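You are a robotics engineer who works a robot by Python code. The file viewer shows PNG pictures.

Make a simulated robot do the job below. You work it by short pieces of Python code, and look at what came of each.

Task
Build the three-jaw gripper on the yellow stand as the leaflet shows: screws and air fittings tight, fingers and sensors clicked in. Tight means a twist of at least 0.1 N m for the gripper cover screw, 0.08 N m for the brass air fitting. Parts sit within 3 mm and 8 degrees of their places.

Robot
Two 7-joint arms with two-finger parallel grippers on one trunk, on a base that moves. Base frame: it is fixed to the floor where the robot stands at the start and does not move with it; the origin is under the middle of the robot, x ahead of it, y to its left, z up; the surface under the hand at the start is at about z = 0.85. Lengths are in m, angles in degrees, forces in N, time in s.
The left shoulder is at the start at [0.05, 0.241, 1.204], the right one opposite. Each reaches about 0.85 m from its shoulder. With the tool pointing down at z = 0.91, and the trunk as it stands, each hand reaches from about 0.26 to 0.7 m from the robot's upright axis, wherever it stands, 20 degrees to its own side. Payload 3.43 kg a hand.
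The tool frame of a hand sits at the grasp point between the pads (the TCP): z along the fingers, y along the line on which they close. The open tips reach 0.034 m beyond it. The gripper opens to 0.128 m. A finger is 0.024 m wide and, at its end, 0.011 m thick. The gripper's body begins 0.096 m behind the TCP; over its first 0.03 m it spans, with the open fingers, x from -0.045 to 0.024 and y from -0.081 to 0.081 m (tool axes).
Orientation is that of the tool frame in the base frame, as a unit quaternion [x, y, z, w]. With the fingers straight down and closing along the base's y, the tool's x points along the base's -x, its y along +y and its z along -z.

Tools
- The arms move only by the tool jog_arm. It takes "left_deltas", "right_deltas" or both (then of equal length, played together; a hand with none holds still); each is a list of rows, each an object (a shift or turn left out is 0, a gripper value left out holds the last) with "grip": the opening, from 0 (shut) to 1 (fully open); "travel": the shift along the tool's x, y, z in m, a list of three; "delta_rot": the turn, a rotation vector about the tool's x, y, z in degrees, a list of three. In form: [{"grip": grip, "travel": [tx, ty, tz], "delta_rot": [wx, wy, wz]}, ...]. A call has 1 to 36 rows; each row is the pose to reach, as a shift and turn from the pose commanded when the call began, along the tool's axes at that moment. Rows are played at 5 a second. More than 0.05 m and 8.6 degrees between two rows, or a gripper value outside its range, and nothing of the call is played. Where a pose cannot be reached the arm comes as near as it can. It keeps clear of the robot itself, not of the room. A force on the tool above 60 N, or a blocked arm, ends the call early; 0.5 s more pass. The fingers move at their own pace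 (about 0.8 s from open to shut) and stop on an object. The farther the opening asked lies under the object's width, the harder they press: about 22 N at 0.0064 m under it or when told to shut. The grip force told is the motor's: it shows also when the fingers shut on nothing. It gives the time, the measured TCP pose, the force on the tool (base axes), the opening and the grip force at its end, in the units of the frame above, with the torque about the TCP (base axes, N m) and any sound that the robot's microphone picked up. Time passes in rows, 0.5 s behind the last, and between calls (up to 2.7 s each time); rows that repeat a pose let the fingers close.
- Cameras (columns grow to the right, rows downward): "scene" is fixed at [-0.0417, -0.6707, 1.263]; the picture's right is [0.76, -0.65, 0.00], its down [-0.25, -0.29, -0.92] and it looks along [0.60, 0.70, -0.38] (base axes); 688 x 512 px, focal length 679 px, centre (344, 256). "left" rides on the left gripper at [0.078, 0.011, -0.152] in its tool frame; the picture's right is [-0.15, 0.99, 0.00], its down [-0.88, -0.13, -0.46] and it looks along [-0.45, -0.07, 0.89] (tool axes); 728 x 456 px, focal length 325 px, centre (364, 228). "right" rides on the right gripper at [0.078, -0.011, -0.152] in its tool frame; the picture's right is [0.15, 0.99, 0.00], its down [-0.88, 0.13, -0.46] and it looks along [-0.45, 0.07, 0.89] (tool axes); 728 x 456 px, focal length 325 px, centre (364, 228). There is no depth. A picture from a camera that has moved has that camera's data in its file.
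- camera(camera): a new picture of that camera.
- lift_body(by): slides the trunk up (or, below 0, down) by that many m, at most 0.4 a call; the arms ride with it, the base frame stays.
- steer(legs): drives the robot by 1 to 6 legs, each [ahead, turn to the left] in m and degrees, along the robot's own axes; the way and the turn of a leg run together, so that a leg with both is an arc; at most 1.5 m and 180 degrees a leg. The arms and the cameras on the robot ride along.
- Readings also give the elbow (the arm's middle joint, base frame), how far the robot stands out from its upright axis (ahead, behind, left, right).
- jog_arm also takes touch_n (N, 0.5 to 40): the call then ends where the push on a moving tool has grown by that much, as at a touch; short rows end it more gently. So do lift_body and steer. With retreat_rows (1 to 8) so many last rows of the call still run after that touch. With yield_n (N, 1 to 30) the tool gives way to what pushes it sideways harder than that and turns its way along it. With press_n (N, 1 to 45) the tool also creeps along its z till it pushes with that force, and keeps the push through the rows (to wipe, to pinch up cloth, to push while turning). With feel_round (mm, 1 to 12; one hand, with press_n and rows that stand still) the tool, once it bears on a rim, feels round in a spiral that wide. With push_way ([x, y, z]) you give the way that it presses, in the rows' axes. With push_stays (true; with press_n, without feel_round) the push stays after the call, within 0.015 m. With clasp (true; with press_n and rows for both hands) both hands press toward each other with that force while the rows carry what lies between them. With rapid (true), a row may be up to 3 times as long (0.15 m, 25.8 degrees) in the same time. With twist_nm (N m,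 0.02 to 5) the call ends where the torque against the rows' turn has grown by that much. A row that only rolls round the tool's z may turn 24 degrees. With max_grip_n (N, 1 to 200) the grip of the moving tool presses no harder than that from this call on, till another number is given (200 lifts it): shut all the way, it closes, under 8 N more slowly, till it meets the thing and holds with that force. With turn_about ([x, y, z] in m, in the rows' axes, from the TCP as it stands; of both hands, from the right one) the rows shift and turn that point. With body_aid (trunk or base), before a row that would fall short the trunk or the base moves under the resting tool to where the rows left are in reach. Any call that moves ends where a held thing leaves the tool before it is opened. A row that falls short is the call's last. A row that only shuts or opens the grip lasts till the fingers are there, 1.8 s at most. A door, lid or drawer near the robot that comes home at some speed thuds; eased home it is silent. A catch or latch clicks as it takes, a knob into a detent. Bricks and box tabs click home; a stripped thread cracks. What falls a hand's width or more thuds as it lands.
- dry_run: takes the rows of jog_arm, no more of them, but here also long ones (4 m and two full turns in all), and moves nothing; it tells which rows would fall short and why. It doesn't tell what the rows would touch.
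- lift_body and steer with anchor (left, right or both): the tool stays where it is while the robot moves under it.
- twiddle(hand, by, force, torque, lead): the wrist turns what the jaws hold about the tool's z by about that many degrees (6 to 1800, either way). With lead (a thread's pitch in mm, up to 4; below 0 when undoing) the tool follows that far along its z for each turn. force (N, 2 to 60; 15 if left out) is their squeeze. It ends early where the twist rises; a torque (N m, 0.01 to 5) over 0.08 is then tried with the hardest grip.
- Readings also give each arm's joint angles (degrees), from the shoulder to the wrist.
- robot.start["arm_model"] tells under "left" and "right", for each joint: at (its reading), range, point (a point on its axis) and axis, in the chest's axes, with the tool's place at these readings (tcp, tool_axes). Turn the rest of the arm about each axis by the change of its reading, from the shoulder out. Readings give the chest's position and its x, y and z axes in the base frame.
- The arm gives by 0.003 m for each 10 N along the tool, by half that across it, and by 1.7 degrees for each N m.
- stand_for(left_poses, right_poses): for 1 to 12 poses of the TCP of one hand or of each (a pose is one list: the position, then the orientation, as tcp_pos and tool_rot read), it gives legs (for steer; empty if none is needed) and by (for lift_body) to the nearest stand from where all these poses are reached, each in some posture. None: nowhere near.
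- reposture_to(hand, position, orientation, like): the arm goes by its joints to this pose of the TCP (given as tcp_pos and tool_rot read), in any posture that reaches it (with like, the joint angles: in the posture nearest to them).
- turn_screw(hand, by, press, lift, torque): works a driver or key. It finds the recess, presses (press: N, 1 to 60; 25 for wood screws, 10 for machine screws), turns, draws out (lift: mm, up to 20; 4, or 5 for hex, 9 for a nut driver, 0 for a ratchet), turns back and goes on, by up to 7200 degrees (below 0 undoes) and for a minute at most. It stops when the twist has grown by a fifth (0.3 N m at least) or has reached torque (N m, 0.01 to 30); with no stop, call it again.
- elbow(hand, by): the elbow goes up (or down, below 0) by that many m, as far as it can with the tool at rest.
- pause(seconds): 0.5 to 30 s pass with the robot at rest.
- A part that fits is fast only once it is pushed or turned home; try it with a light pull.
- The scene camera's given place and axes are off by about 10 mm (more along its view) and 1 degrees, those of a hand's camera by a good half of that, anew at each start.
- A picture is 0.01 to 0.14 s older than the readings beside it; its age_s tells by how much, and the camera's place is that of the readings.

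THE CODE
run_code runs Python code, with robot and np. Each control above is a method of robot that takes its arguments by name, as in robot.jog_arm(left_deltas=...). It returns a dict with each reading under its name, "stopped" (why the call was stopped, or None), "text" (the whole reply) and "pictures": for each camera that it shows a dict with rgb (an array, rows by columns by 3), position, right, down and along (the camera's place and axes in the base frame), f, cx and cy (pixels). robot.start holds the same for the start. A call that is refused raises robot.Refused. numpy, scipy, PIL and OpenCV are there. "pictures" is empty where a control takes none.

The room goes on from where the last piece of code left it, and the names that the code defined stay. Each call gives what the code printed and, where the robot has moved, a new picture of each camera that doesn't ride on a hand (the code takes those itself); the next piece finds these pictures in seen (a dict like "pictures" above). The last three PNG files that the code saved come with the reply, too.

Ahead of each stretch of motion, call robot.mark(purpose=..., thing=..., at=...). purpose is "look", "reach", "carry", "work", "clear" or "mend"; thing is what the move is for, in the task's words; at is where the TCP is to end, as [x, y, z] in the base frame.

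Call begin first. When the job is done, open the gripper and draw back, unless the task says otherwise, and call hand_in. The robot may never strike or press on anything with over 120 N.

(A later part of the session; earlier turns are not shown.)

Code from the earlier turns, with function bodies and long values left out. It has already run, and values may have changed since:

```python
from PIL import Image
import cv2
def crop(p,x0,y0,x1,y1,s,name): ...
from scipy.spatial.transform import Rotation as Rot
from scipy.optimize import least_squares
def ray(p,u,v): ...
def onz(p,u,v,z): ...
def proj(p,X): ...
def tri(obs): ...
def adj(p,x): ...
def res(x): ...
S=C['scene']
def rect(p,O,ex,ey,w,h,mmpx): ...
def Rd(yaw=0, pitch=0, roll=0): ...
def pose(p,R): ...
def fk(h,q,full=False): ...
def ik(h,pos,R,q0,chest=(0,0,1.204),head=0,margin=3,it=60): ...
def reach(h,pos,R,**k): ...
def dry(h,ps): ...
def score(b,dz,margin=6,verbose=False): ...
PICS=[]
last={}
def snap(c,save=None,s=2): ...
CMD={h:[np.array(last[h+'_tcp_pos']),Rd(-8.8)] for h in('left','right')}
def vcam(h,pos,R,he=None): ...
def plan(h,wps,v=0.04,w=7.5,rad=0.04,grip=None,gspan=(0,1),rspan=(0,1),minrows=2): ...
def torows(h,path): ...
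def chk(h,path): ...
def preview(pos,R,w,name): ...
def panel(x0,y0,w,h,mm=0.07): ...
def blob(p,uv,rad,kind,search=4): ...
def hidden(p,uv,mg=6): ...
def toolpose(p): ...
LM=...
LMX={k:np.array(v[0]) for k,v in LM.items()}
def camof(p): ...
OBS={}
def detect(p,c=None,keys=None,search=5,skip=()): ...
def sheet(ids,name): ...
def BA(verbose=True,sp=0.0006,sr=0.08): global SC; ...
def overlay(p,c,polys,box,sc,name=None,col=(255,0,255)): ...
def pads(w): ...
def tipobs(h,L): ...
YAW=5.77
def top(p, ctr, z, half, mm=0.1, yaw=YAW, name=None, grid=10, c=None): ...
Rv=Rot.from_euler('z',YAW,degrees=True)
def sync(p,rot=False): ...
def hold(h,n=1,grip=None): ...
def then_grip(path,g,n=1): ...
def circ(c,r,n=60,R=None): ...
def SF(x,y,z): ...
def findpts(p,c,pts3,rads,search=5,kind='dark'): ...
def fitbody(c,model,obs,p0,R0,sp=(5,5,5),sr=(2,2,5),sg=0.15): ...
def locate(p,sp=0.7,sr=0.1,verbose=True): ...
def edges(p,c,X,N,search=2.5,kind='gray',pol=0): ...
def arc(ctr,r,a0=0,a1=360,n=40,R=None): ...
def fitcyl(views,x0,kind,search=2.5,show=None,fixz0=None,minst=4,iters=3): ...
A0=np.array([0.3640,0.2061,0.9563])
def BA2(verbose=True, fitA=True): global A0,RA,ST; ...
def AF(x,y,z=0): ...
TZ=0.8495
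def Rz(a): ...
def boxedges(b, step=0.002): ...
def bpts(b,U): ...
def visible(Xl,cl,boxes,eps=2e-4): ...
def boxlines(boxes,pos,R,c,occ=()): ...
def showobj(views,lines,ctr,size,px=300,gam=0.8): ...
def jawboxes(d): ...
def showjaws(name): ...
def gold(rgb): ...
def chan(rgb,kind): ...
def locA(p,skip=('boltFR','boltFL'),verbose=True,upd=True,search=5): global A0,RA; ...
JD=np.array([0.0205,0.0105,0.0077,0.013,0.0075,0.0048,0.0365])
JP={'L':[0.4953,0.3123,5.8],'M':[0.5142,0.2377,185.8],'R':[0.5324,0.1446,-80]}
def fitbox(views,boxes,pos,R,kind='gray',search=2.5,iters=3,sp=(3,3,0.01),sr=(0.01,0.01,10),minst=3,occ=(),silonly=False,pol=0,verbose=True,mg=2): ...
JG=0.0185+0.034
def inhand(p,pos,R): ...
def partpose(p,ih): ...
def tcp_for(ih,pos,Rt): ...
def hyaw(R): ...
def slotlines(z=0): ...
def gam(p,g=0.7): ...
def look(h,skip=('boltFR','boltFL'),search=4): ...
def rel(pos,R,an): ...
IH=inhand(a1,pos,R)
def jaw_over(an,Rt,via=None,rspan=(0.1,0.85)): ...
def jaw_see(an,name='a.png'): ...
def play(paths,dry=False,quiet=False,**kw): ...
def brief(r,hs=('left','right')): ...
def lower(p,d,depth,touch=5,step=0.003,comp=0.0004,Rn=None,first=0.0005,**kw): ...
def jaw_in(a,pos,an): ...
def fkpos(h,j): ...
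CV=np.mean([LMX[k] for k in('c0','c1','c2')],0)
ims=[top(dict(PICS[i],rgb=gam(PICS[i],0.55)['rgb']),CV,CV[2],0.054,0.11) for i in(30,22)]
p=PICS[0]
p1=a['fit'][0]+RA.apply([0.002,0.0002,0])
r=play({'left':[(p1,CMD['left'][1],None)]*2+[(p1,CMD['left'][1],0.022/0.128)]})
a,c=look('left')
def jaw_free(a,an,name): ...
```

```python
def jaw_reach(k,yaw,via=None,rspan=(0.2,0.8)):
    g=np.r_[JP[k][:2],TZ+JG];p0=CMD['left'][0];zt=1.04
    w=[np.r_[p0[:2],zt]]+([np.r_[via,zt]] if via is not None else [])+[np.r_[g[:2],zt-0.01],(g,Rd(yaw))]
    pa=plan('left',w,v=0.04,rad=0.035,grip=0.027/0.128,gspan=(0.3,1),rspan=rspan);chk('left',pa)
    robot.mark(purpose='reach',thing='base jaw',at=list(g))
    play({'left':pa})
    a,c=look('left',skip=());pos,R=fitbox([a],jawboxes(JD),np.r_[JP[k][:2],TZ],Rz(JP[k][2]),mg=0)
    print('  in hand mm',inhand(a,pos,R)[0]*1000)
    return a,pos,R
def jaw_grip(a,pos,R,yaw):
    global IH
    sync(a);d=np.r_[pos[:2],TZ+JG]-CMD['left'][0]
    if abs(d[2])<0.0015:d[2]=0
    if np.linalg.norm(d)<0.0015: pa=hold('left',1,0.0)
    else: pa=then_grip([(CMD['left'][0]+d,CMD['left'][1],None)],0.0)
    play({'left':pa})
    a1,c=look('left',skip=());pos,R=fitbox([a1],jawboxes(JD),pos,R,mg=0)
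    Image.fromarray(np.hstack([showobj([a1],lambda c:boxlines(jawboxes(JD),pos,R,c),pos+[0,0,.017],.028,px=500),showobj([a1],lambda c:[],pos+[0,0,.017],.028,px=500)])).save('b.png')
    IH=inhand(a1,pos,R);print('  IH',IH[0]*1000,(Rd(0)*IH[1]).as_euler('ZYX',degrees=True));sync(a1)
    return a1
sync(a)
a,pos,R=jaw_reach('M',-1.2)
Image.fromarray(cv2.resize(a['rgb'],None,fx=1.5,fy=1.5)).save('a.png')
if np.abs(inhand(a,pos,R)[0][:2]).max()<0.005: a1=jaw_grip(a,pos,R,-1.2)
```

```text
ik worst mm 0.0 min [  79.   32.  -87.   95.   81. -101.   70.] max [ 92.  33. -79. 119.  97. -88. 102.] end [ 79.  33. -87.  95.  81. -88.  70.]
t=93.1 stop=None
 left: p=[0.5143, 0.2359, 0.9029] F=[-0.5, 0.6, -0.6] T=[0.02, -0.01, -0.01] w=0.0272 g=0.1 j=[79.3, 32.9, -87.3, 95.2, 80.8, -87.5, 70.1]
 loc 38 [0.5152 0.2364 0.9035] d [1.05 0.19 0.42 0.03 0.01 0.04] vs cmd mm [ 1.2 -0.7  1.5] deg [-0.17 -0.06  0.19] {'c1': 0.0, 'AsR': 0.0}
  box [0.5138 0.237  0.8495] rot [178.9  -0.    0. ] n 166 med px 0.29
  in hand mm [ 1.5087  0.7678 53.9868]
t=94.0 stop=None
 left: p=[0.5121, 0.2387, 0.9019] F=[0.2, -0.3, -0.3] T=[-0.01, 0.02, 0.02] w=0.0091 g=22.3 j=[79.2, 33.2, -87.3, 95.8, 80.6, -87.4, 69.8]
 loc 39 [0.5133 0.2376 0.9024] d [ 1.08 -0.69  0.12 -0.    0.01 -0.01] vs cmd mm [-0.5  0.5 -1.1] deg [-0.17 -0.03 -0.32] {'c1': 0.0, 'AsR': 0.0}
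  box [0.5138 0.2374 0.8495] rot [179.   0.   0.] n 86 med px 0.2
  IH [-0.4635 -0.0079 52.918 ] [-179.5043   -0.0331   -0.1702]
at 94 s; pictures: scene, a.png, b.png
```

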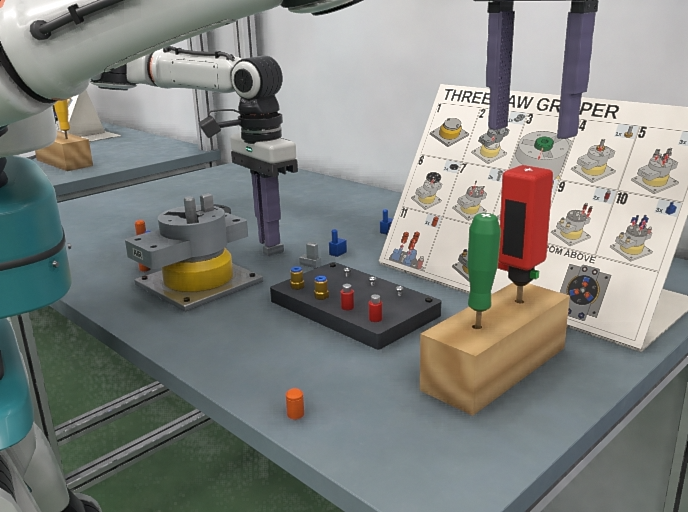

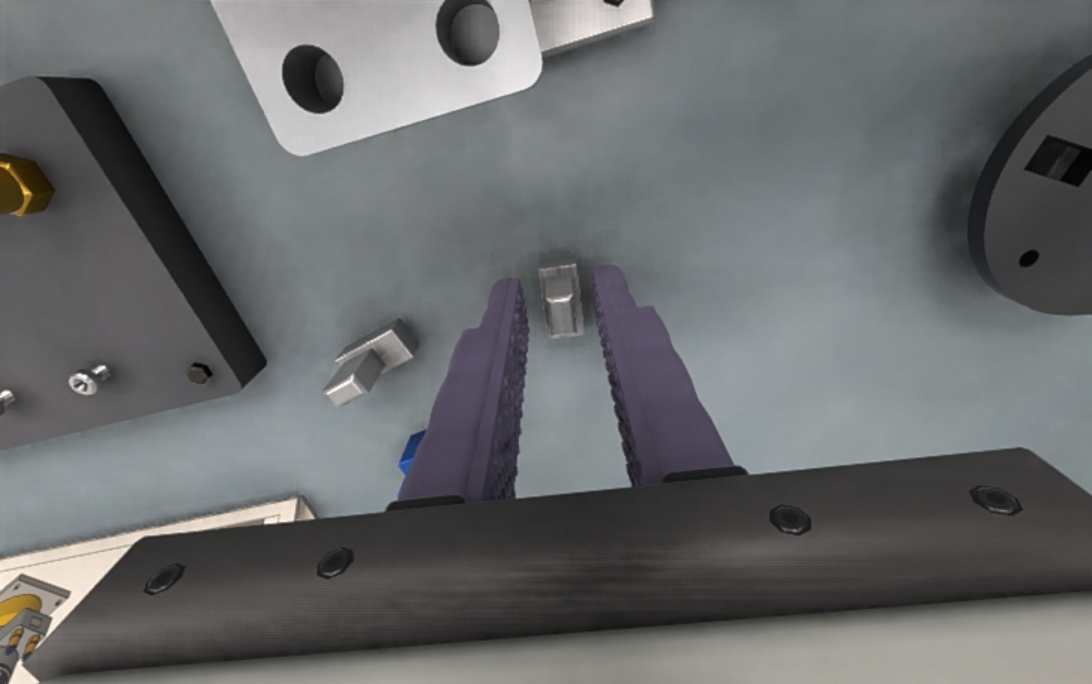

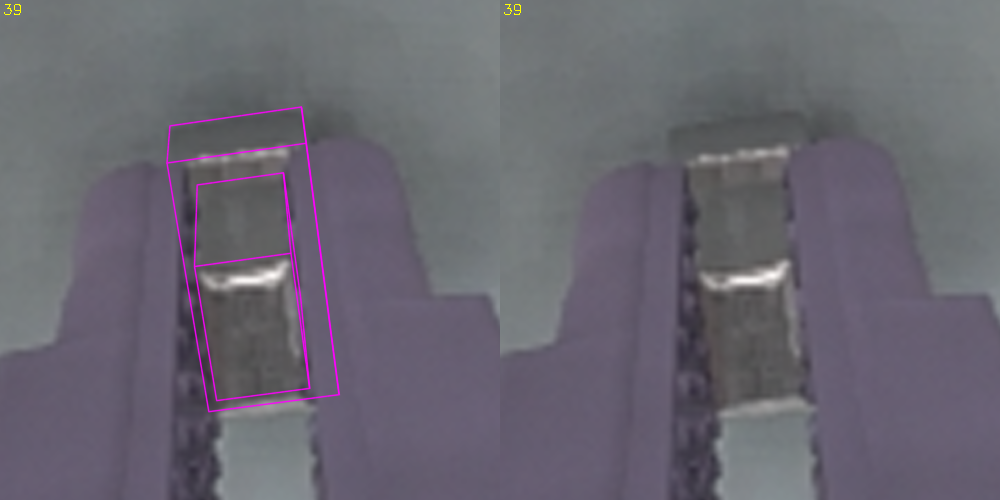

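```python
def jaw_over(an,Rt,via=None,rspan=(0.1,0.85)):
    F=RA*Rz(an);tp=tcp_for(IH,A0+F.apply([0.0315,0,0.005]),Rt)
    p0=CMD['left'][0];zt=A0[2]+0.048+IH[0][2]
    w=[np.r_[p0[:2],zt]]+([np.r_[via,zt]] if via is not None else [])+[np.r_[tp[:2]+F.apply([0.004,0,0])[:2],zt],(tp,Rt)]
    pa=plan('left',w,v=0.04,rad=0.03,rspan=rspan);chk('left',pa)
    robot.mark(purpose='carry',thing='base jaw',at=list(tp-[0,0,0.019]))
    play({'left':pa+[pa[-1]]})
jaw_over(120,Rd(YAW-60-0.2));a,pos,R=jaw_see(120)
```

```text
ik worst mm 0.1 min [  80.   32.  -87.   96.   81. -103.   47.] max [ 94.  35. -75. 130. 102. -88.  71.] end [ 89.  35. -79. 130.  97. -99.  50.]
t=96.8 stop=None
 left: p=[0.3431, 0.2321, 1.013] F=[0.8, -0.5, -0.8] T=[0.06, -0.01, 0.02] w=0.0091 g=22.0 j=[91.5, 35.3, -81.9, 130.5, 97.0, -96.0, 50.0]
 loc 40 [0.3423 0.2321 1.0147] d [-0.71 -0.34  0.54  0.1   0.04  0.07] vs cmd mm [-2.2  0.2 -2.6] deg [0.12 0.17 0.01] {'boltNL': 0.4, 'or1': 0.8, 'c1': 0.1, 'Ah2': 0.1, 'AairL': 0.1, 'AairR': 0.1, 'AsL': 0.1}
  in slot frame mm [33.11  1.69  2.37] rot [ 0.23 -0.23 -0.1 ]
  box [0.3424 0.2315 0.9618] rot [124.9  -0.2  -0.1] n 81 med px 0.21
  in slot frame mm [32.79  1.86  2.37] rot [-0.92 -0.23 -0.1 ]
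at 97 s; pictures: scene, a.png
```

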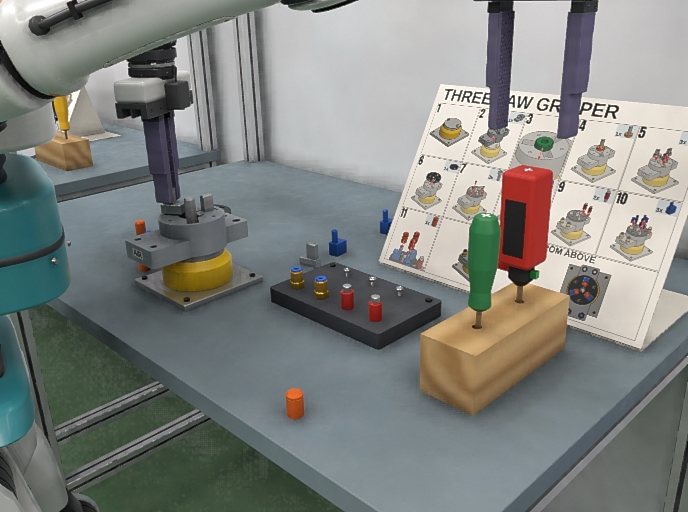

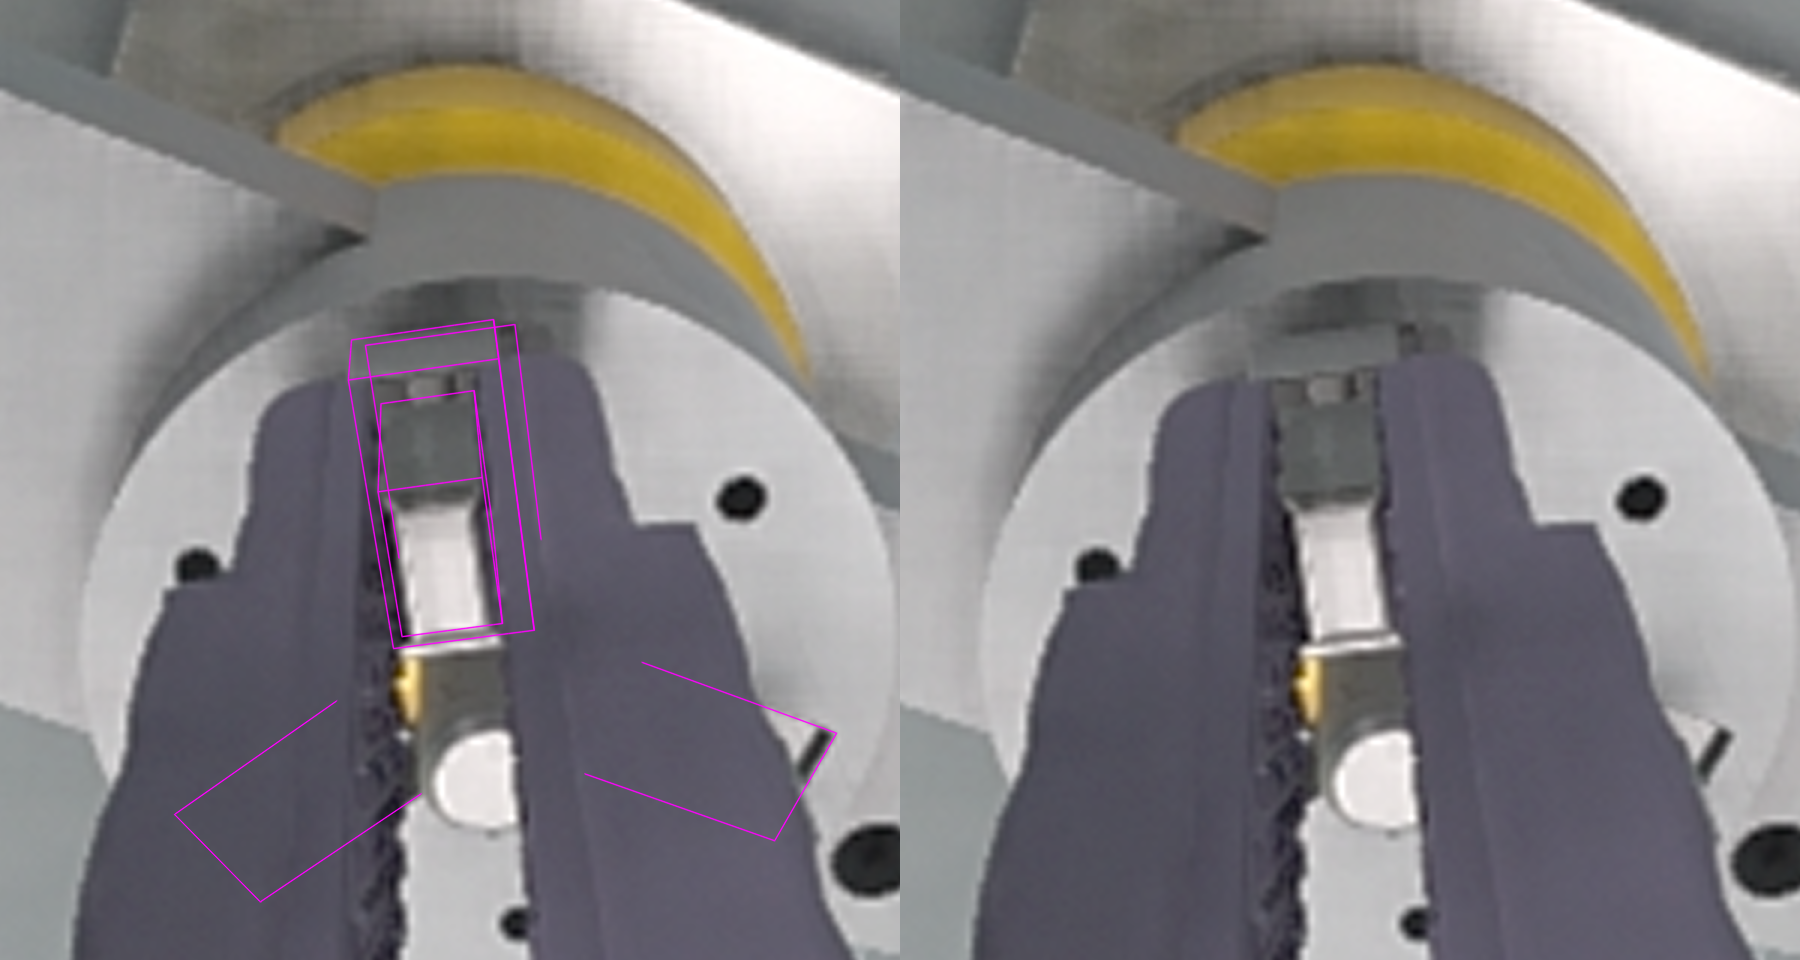

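```python
def nudge(p,d,n=2,Rn=None):
    h=p['cam'];sync(p);print('  nudge mm',np.round(np.array(d)*1000,2))
    return play({h:[(CMD[h][0]+d,Rn or CMD[h][1],None)]*n},quiet=True)
def jaw_meas(an):
    a=snap('left');detect(a,skip=('boltFR','boltFL','or1'),search=4);locate(a,verbose=False)
    pos,R=partpose(a,IH);F=RA*Rz(an);q=F.inv().apply(pos-A0)*1000
    print('  jaw at',np.round(q,2),'F',last['left_ft_force'],'step err',np.round((a['fit'][0]-CMD['left'][0])*1000,1),list(OBS[a['id']]))
    return a,q
def jaw_set(a,q,an):
    F=RA*Rz(an);T=np.array([30.2,0.1])
    for it in range(3):
        if abs(q[1]-T[1])<0.35 and abs(q[0]-T[0])<0.9:break
        nudge(a,F.apply(np.r_[T-q[:2],min(0,1.2-q[2])])/1000);a,q=jaw_meas(an)
    sync(a);p0=CMD['left'][0]
    play({'left':[(p0-[0,0,(q[2]+2.2)/1000*f],CMD['left'][1],None) for f in(.33,.66,1)]},quiet=True)
    return jaw_meas(an)
F=RA*Rz(120);q=F.inv().apply(pos-A0)*1000
a,q=jaw_set(a,q,120)
```

```text
nudge mm [ 2.99 -1.43 -1.17]
  jaw at [29.69 -0.34  3.2 ] F [-1.0, 0.5, -1.3] step err [ 0.7 -0.2  2. ] ['boltNL', 'c1', 'Ah2', 'AairL', 'AairR', 'AsL']
  nudge mm [-0.66  0.16 -2.  ]
  jaw at [30.06 -0.36  1.94] F [-0.5, 0.1, -0.2] step err [0.4 0.2 0.7] ['boltNL', 'c1', 'Ah2', 'AairL', 'AairR', 'AsL']
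  nudge mm [-0.45 -0.16 -0.74]
  jaw at [30.15 -0.37  0.54] F [0.3, 0.3, -1.2] step err [ 0.4  0.3 -0.7] ['boltNL', 'c1', 'Ah2', 'AairL', 'AairR', 'AsL']
  jaw at [30.21 -0.53 -1.65] F [-0.2, 0.1, -0.6] step err [0.1 0.2 0.6] ['boltNL', 'c1', 'Ah2', 'AairL', 'AairR', 'AsL']
at 99 s; pictures: scene
```

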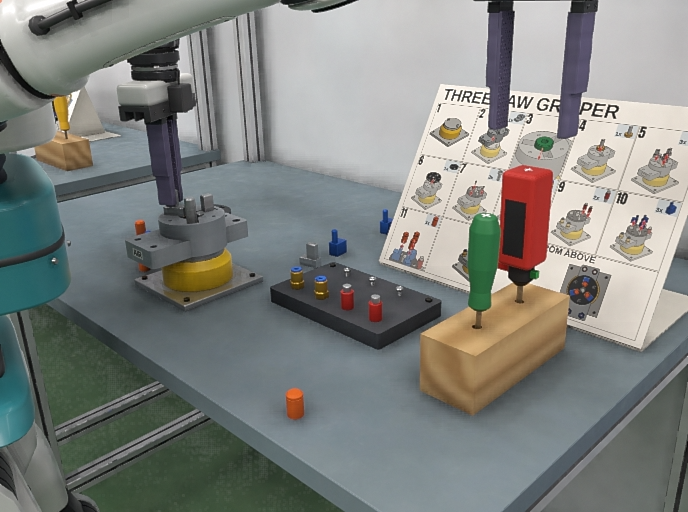

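```python
def jaw_down(a,q,an):
    F=RA*Rz(an);sync(a);p0=CMD['left'][0];dep=(q[2]+14.6)/1000
    zs=np.r_[np.linspace(0,dep-0.0025,5)[1:],dep-0.0012,dep]
    r=play({'left':[(p0-[0,0,z],CMD['left'][1],None) for z in zs]},touch_n=8)
    a,q=jaw_meas(an)
    if q[2]<-13:
        play({'left':hold('left',1,0.022/0.128)},quiet=True)
        a,c=look('left',skip=('boltFR','boltFL','or1'));jaw_free(a,an,'a.png');sync(a)
    return a,q
a,q=jaw_down(a,q,120)
```

```text
t=100.5 stop=None
 left: p=[0.3456, 0.2299, 0.9981] F=[-1.1, 0.9, 3.4] T=[0.02, -0.01, 0.02] w=0.0091 g=22.3 j=[89.6, 35.3, -83.6, 130.3, 93.8, -94.8, 49.6]
  jaw at [ 30.23   0.24 -13.89] F [-1.1, 0.9, 3.4] step err [-0.7 -0.4  0.7] ['boltNL', 'c1', 'Ah2', 'AairL', 'AairR', 'AsL']
 loc 46 [0.3451 0.2307 0.9984] d [-0.38  0.68 -0.18  0.12  0.05  0.03] vs cmd mm [-0.7 -0.5  0.6] deg [0.08 0.11 0.05] {'boltNL': 0.2, 'c1': 0.1, 'Ah1': 0.1, 'AairL': 0.1, 'AairR': 0.2, 'AsL': 0.1}
  box [0.3455 0.2299 0.9454] rot [125.5   0.   -0. ] n 116 med px 0.21
  in slot frame mm [ 29.71   0.31 -14.  ] rot [-0.31  0.   -0.  ]
at 102 s; pictures: scene, a.png
```

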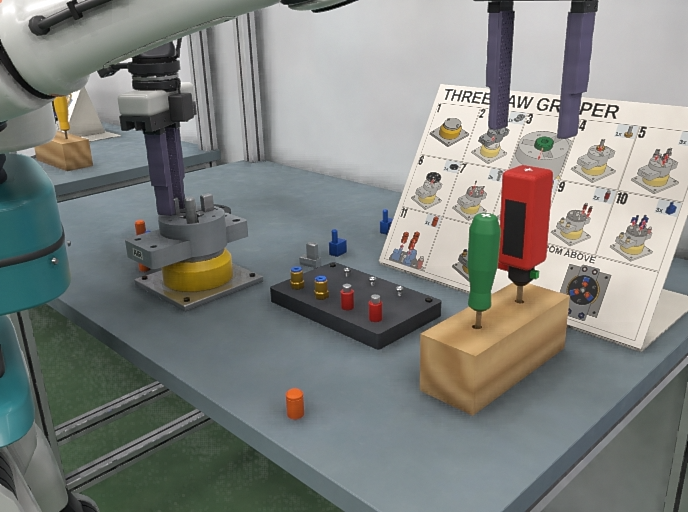

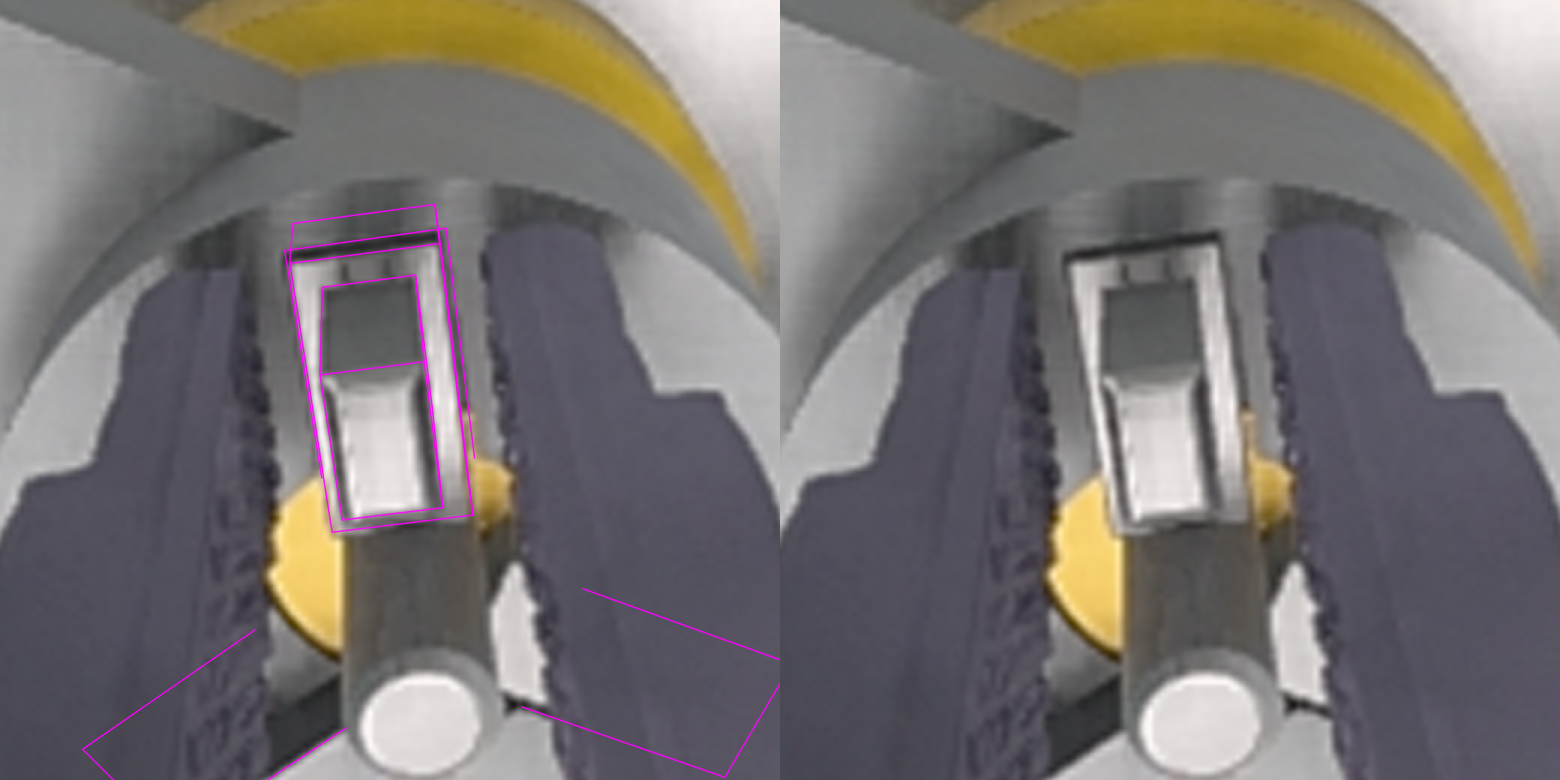

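```python
a,pos,R=jaw_reach('R',-70.4)
Image.fromarray(cv2.resize(a['rgb'],None,fx=1.5,fy=1.5)).save('c.png')
if np.abs(inhand(a,pos,R)[0][:2]).max()<0.005:
    a1=jaw_grip(a,pos,R,-70.4)
    if 0.008<last['left_gripper_width']<0.011:
        jaw_over(240,Rd(YAW-120-0.2));a,pos,R=jaw_see(240)
```

```text
ik worst mm 0.1 min [ 82.  15. -90.  78.  83. -99.   1.] max [ 94.  35. -80. 130. 100. -86.  50.] end [ 82.  15. -90.  78.  83. -86.   1.]
t=104.5 stop=None
 left: p=[0.5357, 0.1459, 0.9013] F=[-0.4, 0.2, -0.2] T=[-0.02, 0.01, 0.0] w=0.0275 g=0.0 j=[81.5, 15.1, -90.2, 76.7, 82.6, -85.9, 0.2]
 loc 47 [0.5366 0.1445 0.9016] d [ 0.21 -1.12 -0.04  0.12 -0.03  0.04] vs cmd mm [ 2.4 -1.  -0.4] deg [0.13 0.16 0.01] {'boltFR': 0.2, 'AsR': 0.1}
  box [0.5342 0.1457 0.8495] rot [-70.9  -0.   -0. ] n 227 med px 0.31
  in hand mm [ 1.7532 -1.8392 52.0811]
t=105.4 stop=None
 left: p=[0.5338, 0.1471, 0.9012] F=[-0.4, 0.8, 0.4] T=[-0.02, -0.01, -0.02] w=0.0095 g=22.2 j=[81.4, 15.6, -90.2, 77.7, 82.5, -85.9, 0.8]
 loc 48 [0.5335 0.146  0.9013] d [-0.18 -0.71  0.02  0.12 -0.02  0.03] vs cmd mm [-0.7  0.3 -0.3] deg [0.13 0.08 0.06] {'boltFR': 0.2, 'AsR': 0.1}
  box [0.5335 0.1455 0.8495] rot [-71.  -0.  -0.] n 107 med px 0.22
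  IH [-0.6255 -0.0981 51.7981] [-0.6255 -0.1457  0.0341]
ik worst mm 0.0 min [  82.   15.  -90.   78.   83. -101.  -15.] max [ 96.  24. -78. 121. 100. -87.   2.] end [ 91.  24. -81. 121.  96. -97.  -8.]
t=108.2 stop=None
 left: p=[0.3491, 0.1787, 1.0167] F=[-1.2, 0.0, -0.9] T=[0.01, -0.06, 0.0] w=0.0095 g=22.0 j=[90.3, 24.0, -81.4, 121.6, 94.8, -97.5, -7.7]
 loc 49 [0.3496 0.1779 1.0161] d [ 0.39  0.08 -0.34  0.04 -0.04  0.01] vs cmd mm [-1.   0.  -0.1] deg [ 0.19 -0.09 -0.02] {'boltNL': 0.3, 'trR': 0.2, 'Ah0': 0.1, 'Ah1': 0.1, 'Ah2': 0.2, 'AairL': 0.1, 'AsL': 0.2, 'AsR': 0.2}
  in slot frame mm [31.66 -0.89  4.86] rot [-0.92  0.07  0.03]
  box [0.3488 0.1776 0.9643] rot [-116.6    0.1    0. ] n 95 med px 0.5
  in slot frame mm [31.82 -1.49  4.86] rot [-2.5   0.07  0.03]
at 108 s; pictures: scene, c.png, b.png, a.png
```

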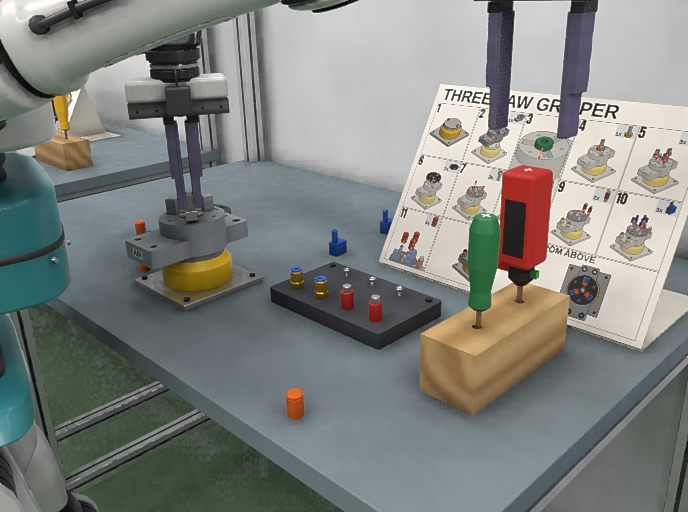

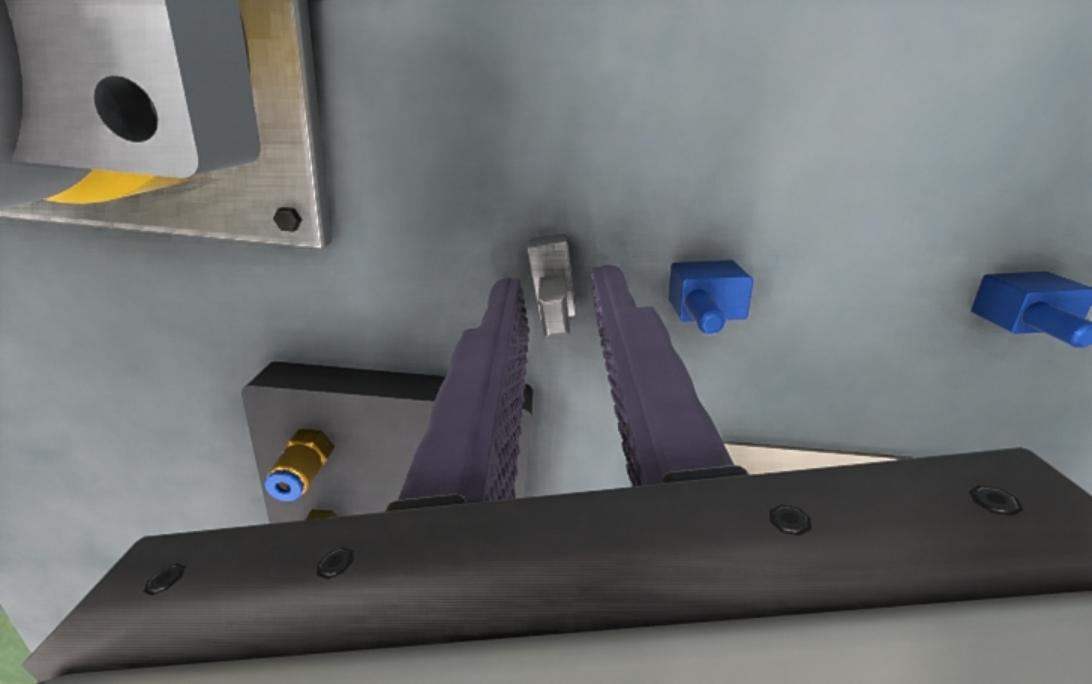

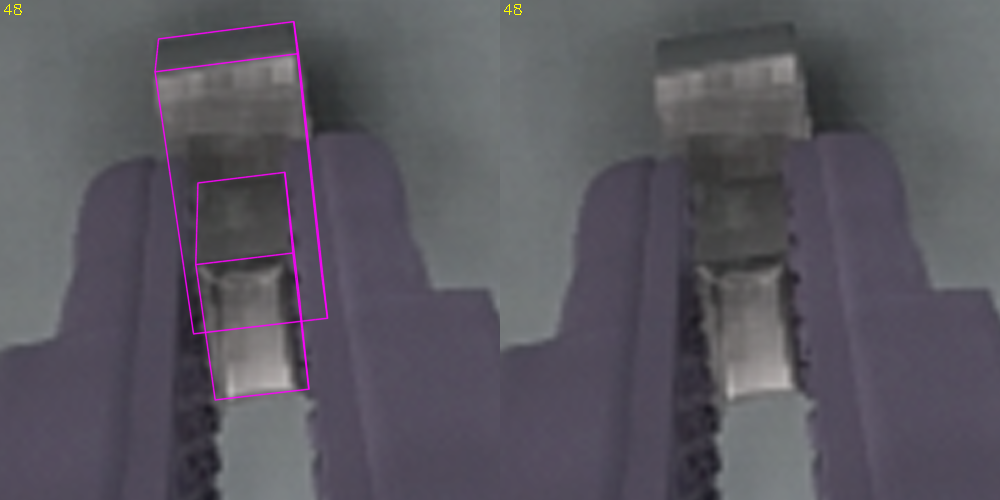

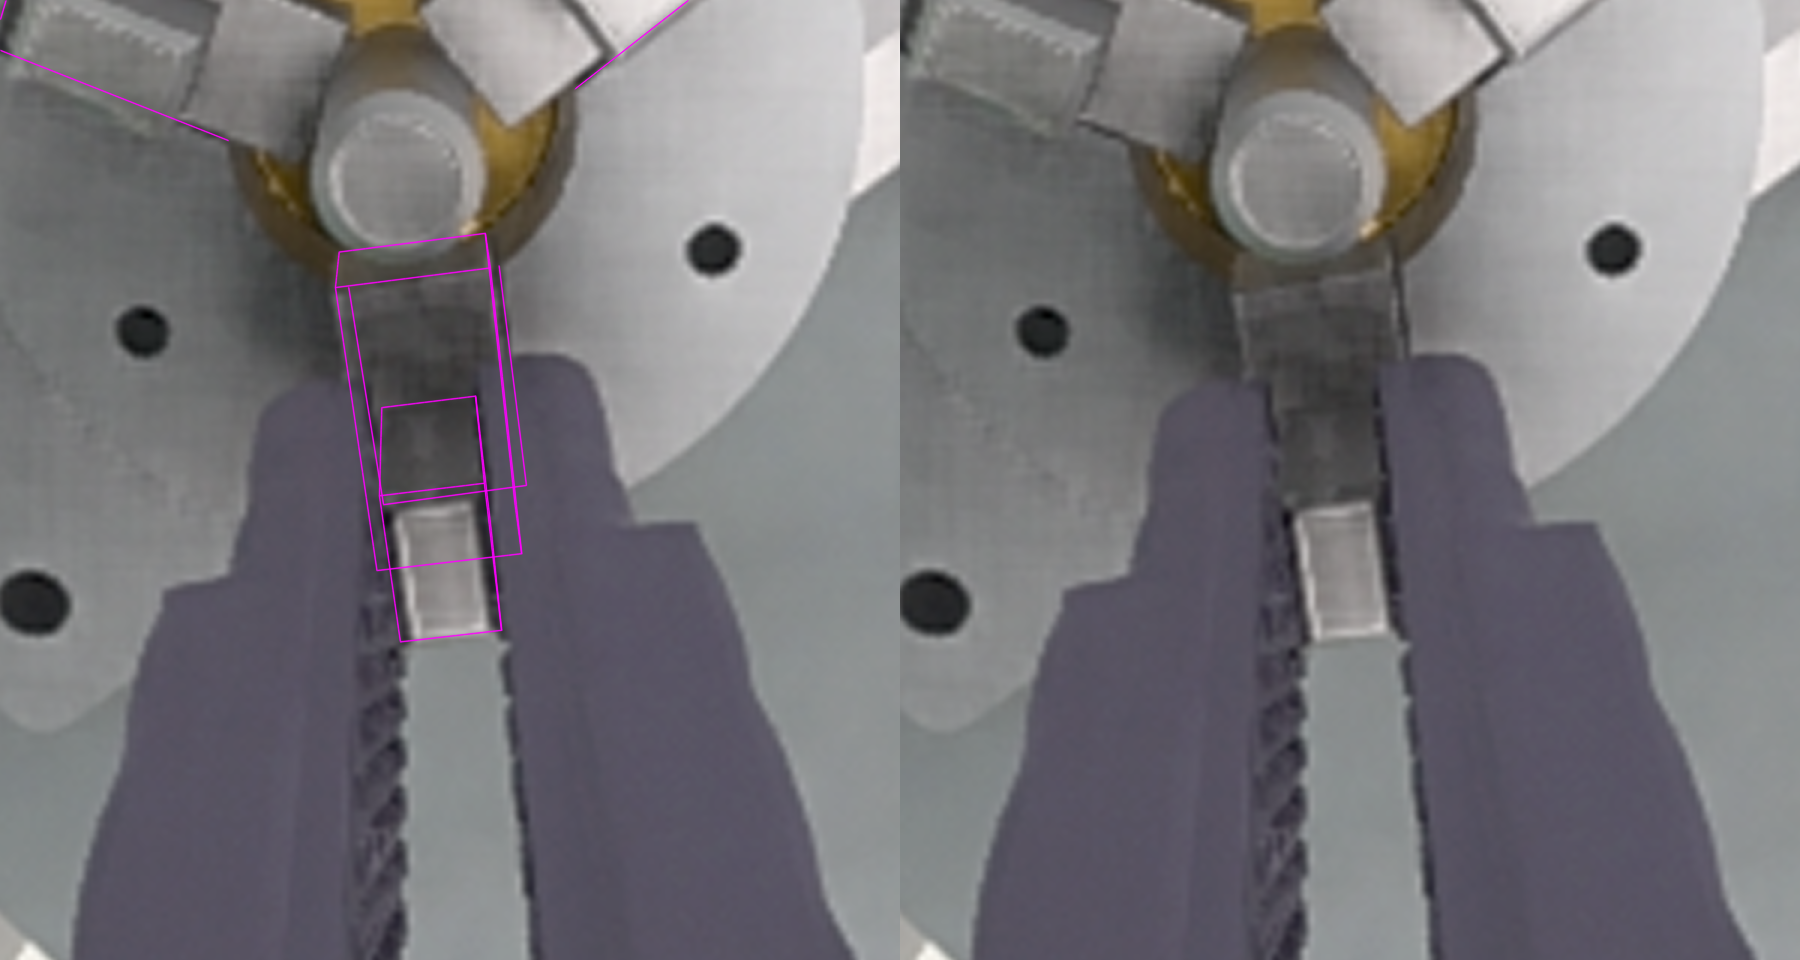

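```python
def jaw_set(a,q,an):
    F=RA*Rz(an);T=np.array([30.2,0.1])
    for it in range(2):
        if abs(q[1]-T[1])<0.55 and abs(q[0]-T[0])<1.1:break
        nudge(a,F.apply(np.r_[T-q[:2],min(0,1.4-q[2])])/1000);a,q=jaw_meas(an)
    sync(a);p0=CMD['left'][0]
    play({'left':[(p0-[0,0,(q[2]+2.2)/1000*f],CMD['left'][1],None) for f in(.33,.66,1)]},quiet=True)
    return jaw_meas(an)
CMD['left'][1]=Rz(0.3)*CMD['left'][1] if False else CMD['left'][1]
F=RA*Rz(240);q=F.inv().apply(pos-A0)*1000
a,q=jaw_set(a,q,240)
if q[2]<-1.0 and last['left_ft_force'][2]<2.5: a,q=jaw_down(a,q,240)
```

```text
nudge mm [ 1.5   0.93 -3.46]
  jaw at [29.79 -0.39  1.16] F [1.3, -1.1, -0.8] step err [-0.3  0.6 -0.2] ['boltNL', 'trR', 'Ah0', 'Ah1', 'Ah2', 'AairL', 'AsL', 'AsR']
  jaw at [29.98 -0.23 -2.36] F [-1.5, 0.1, -0.7] step err [ 0.1 -0.4 -0.2] ['boltNL', 'trR', 'Ah0', 'Ah1', 'Ah2', 'AairL', 'AsL', 'AsR']
t=111.0 stop=None
 left: p=[0.3505, 0.1784, 0.9971] F=[0.2, 0.7, 1.3] T=[0.0, -0.01, 0.0] w=0.0095 g=21.8 j=[88.4, 24.5, -83.3, 122.1, 91.9, -96.2, -8.0]
  jaw at [ 30.15  -0.31 -13.74] F [0.2, 0.7, 1.3] step err [-0.2 -0.1  0.9] ['boltNL', 'trR', 'Ah0', 'Ah1', 'Ah2', 'AairL', 'AsL', 'AsR']
 loc 53 [0.3507 0.1789 0.9963] d [1.03 0.88 0.05 0.13 0.02 0.03] vs cmd mm [-0.3 -0.1 -0.3] deg [ 0.33 -0.06  0.  ] {'boltNL': 0.1, 'trR': 0.2, 'Ah0': 0.2, 'Ah1': 0.2, 'Ah2': 0.2, 'AairL': 0.1, 'AsL': 0.2, 'AsR': 0.1}
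  box [0.3507 0.1786 0.9454] rot [-114.3   -0.    -0. ] n 105 med px 0.21
  in slot frame mm [ 30.15  -0.1  -14.  ] rot [-0.16 -0.   -0.  ]
at 112 s; pictures: scene, a.png
```

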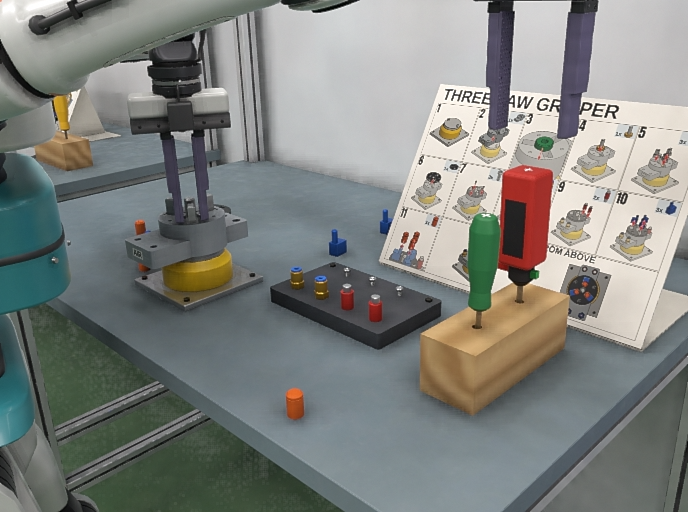

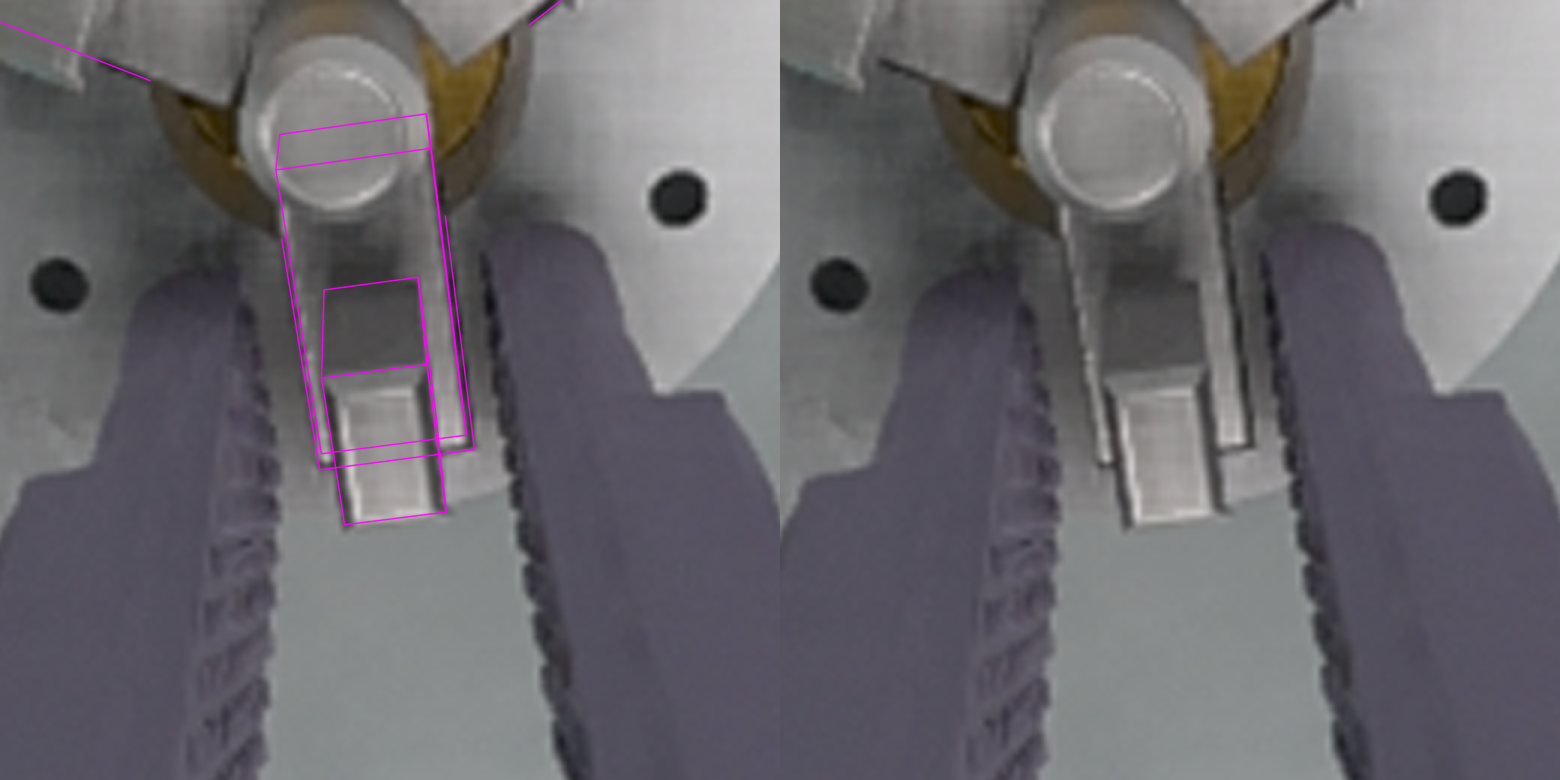

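```python
def seg(a,b,n):
    a,b=np.array(a,float),np.array(b,float);t=np.linspace(.12,.88,n)[:,None];T=(b-a)/np.linalg.norm(b-a)
    return a+t*(b-a),np.tile([T[1],-T[0],0],(n,1)),np.tile(T,(n,1))
def covermodel():
    E=[]
    for ctr,rr,n in [((0,0,0),.048,90),((0,0,0),.00875,20)]+[(Rz(an).apply([.036,0,0]),.0032,10) for an in(60,180,300)]:
        X,(o,T)=arc(ctr,rr,n=n);E.append((X,o,T))
    for an in(0,120,240):
        cs=Rz(an).apply(np.array([[19.2,-5.5,0],[40.9,-5.5,0],[40.9,5.5,0],[19.2,5.5,0]])/1000)
        for i in range(4):E.append(seg(cs[i],cs[(i+1)%4],12 if i%2==0 else 6))
    return [np.vstack(e) for e in zip(*E)]
CM=covermodel()
def fitedges(views,M,p0,R0,search=2.5,sp=(3,3,3),sr=(.01,.01,3),kind='gray',minst=1.5,iters=3,mg=2,verbose=True):
    x=np.zeros(6);g=lambda x:(p0+x[:3]/1000,Rot.from_rotvec(np.radians(x[3:]))*R0)
    for it in range(iters):
        pos,R=g(x);D=[]
        for p in views:
            c=camof(p);uv,n,st=edges(p,c,pos+R.apply(M[0]),(R.apply(M[1]),R.apply(M[2])),search if it==0 else 1.2,kind,0)
            m=(st>minst)&~np.array([hidden(p,u,mg) for u in uv])&(uv.min(1)>3)&(uv[:,0]<725);D.append((c,M[0][m],uv[m],n[m]))
        def f(x):
            pos,R=g(x);return np.concatenate([((proj(c,pos+R.apply(X))-uv)*n).sum(1)/0.3 for c,X,uv,n in D if len(X)]+[x[:3]/sp,x[3:]/sr])
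        s=least_squares(f,x,loss='cauchy');x=s.x
    pos,R=g(x)
    if verbose:print('  edges',pos,np.round(R.as_euler('ZYX',degrees=True),2),'n',len(s.fun)-6,'med px',round(float(np.median(np.abs(s.fun[:-6]))*.3),2))
    return pos,R
def coverlines(pos,R):
    L=[circ(pos,.048,R=R),circ(pos,.00875,R=R)]+[circ(pos+(R*Rz(an)).apply([.036,0,0]),.0032,R=R) for an in(60,180,300)]
    return L+[pos+(R*Rz(an)).apply(np.array([[19.2,-5.5,0],[40.9,-5.5,0],[40.9,5.5,0],[19.2,5.5,0],[19.2,-5.5,0]])/1000) for an in(0,120,240)]
cvp,cvR=fitedges([PICS[i] for i in(1,6,7,22,25,30,31)],CM,CV,Rv)
CG=0.034-0.007   # TCP over the cover's top
g=cvp+[0,0,CG+0.001];p0=CMD['left'][0]
pa=plan('left',[np.r_[p0[:2],1.05],np.r_[g[:2],1.02],(g,Rd(YAW))],v=0.04,rad=0.035,grip=0.122/0.128,gspan=(0.35,1),rspan=(0.12,0.85),w=8);chk('left',pa)
robot.mark(purpose='reach',thing='gripper cover',at=list(g))
play({'left':pa})
for k in('c0','c1','c2'):LM.pop(k)
a=snap('left','a.png');a['fit']=toolpose(a)
pos,R=fitedges([a],CM,cvp,cvR,search=5,sp=(4,4,4));print('in hand',inhand(a,pos,R)[0]*1000,toolpose(a)[0],fkpos('left',a['j']))
overlay(gam(a),camof(a),coverlines(pos,R),(260,110,490,310),5,'b.png');
```

```text
edges [0.5    0.4364 0.8795] [ 5.96 -0.    0.  ] n 1547 med px 0.1
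ik worst mm 0.1 min [  79.   24.  -88.  108.   83. -100.   -9.] max [ 93.  66. -77. 123. 100. -84.  57.] end [ 79.  66. -88. 108.  83. -84.  57.]
t=117.3 stop=None
 left: p=[0.5002, 0.4372, 0.907] F=[-0.1, 0.4, 0.3] T=[0.03, 0.0, -0.01] w=0.1216 g=0.0 j=[80.6, 65.6, -89.5, 107.2, 83.9, -83.6, 56.2]
  edges [0.4996 0.4365 0.8793] [ 5.94 -0.    0.  ] n 243 med px 0.11
in hand [ 0.5728 -0.5788 28.1819] [0.5001 0.437  0.9075] [0.5008 0.4376 0.9077]
at 117 s; pictures: scene, a.png, b.png
```

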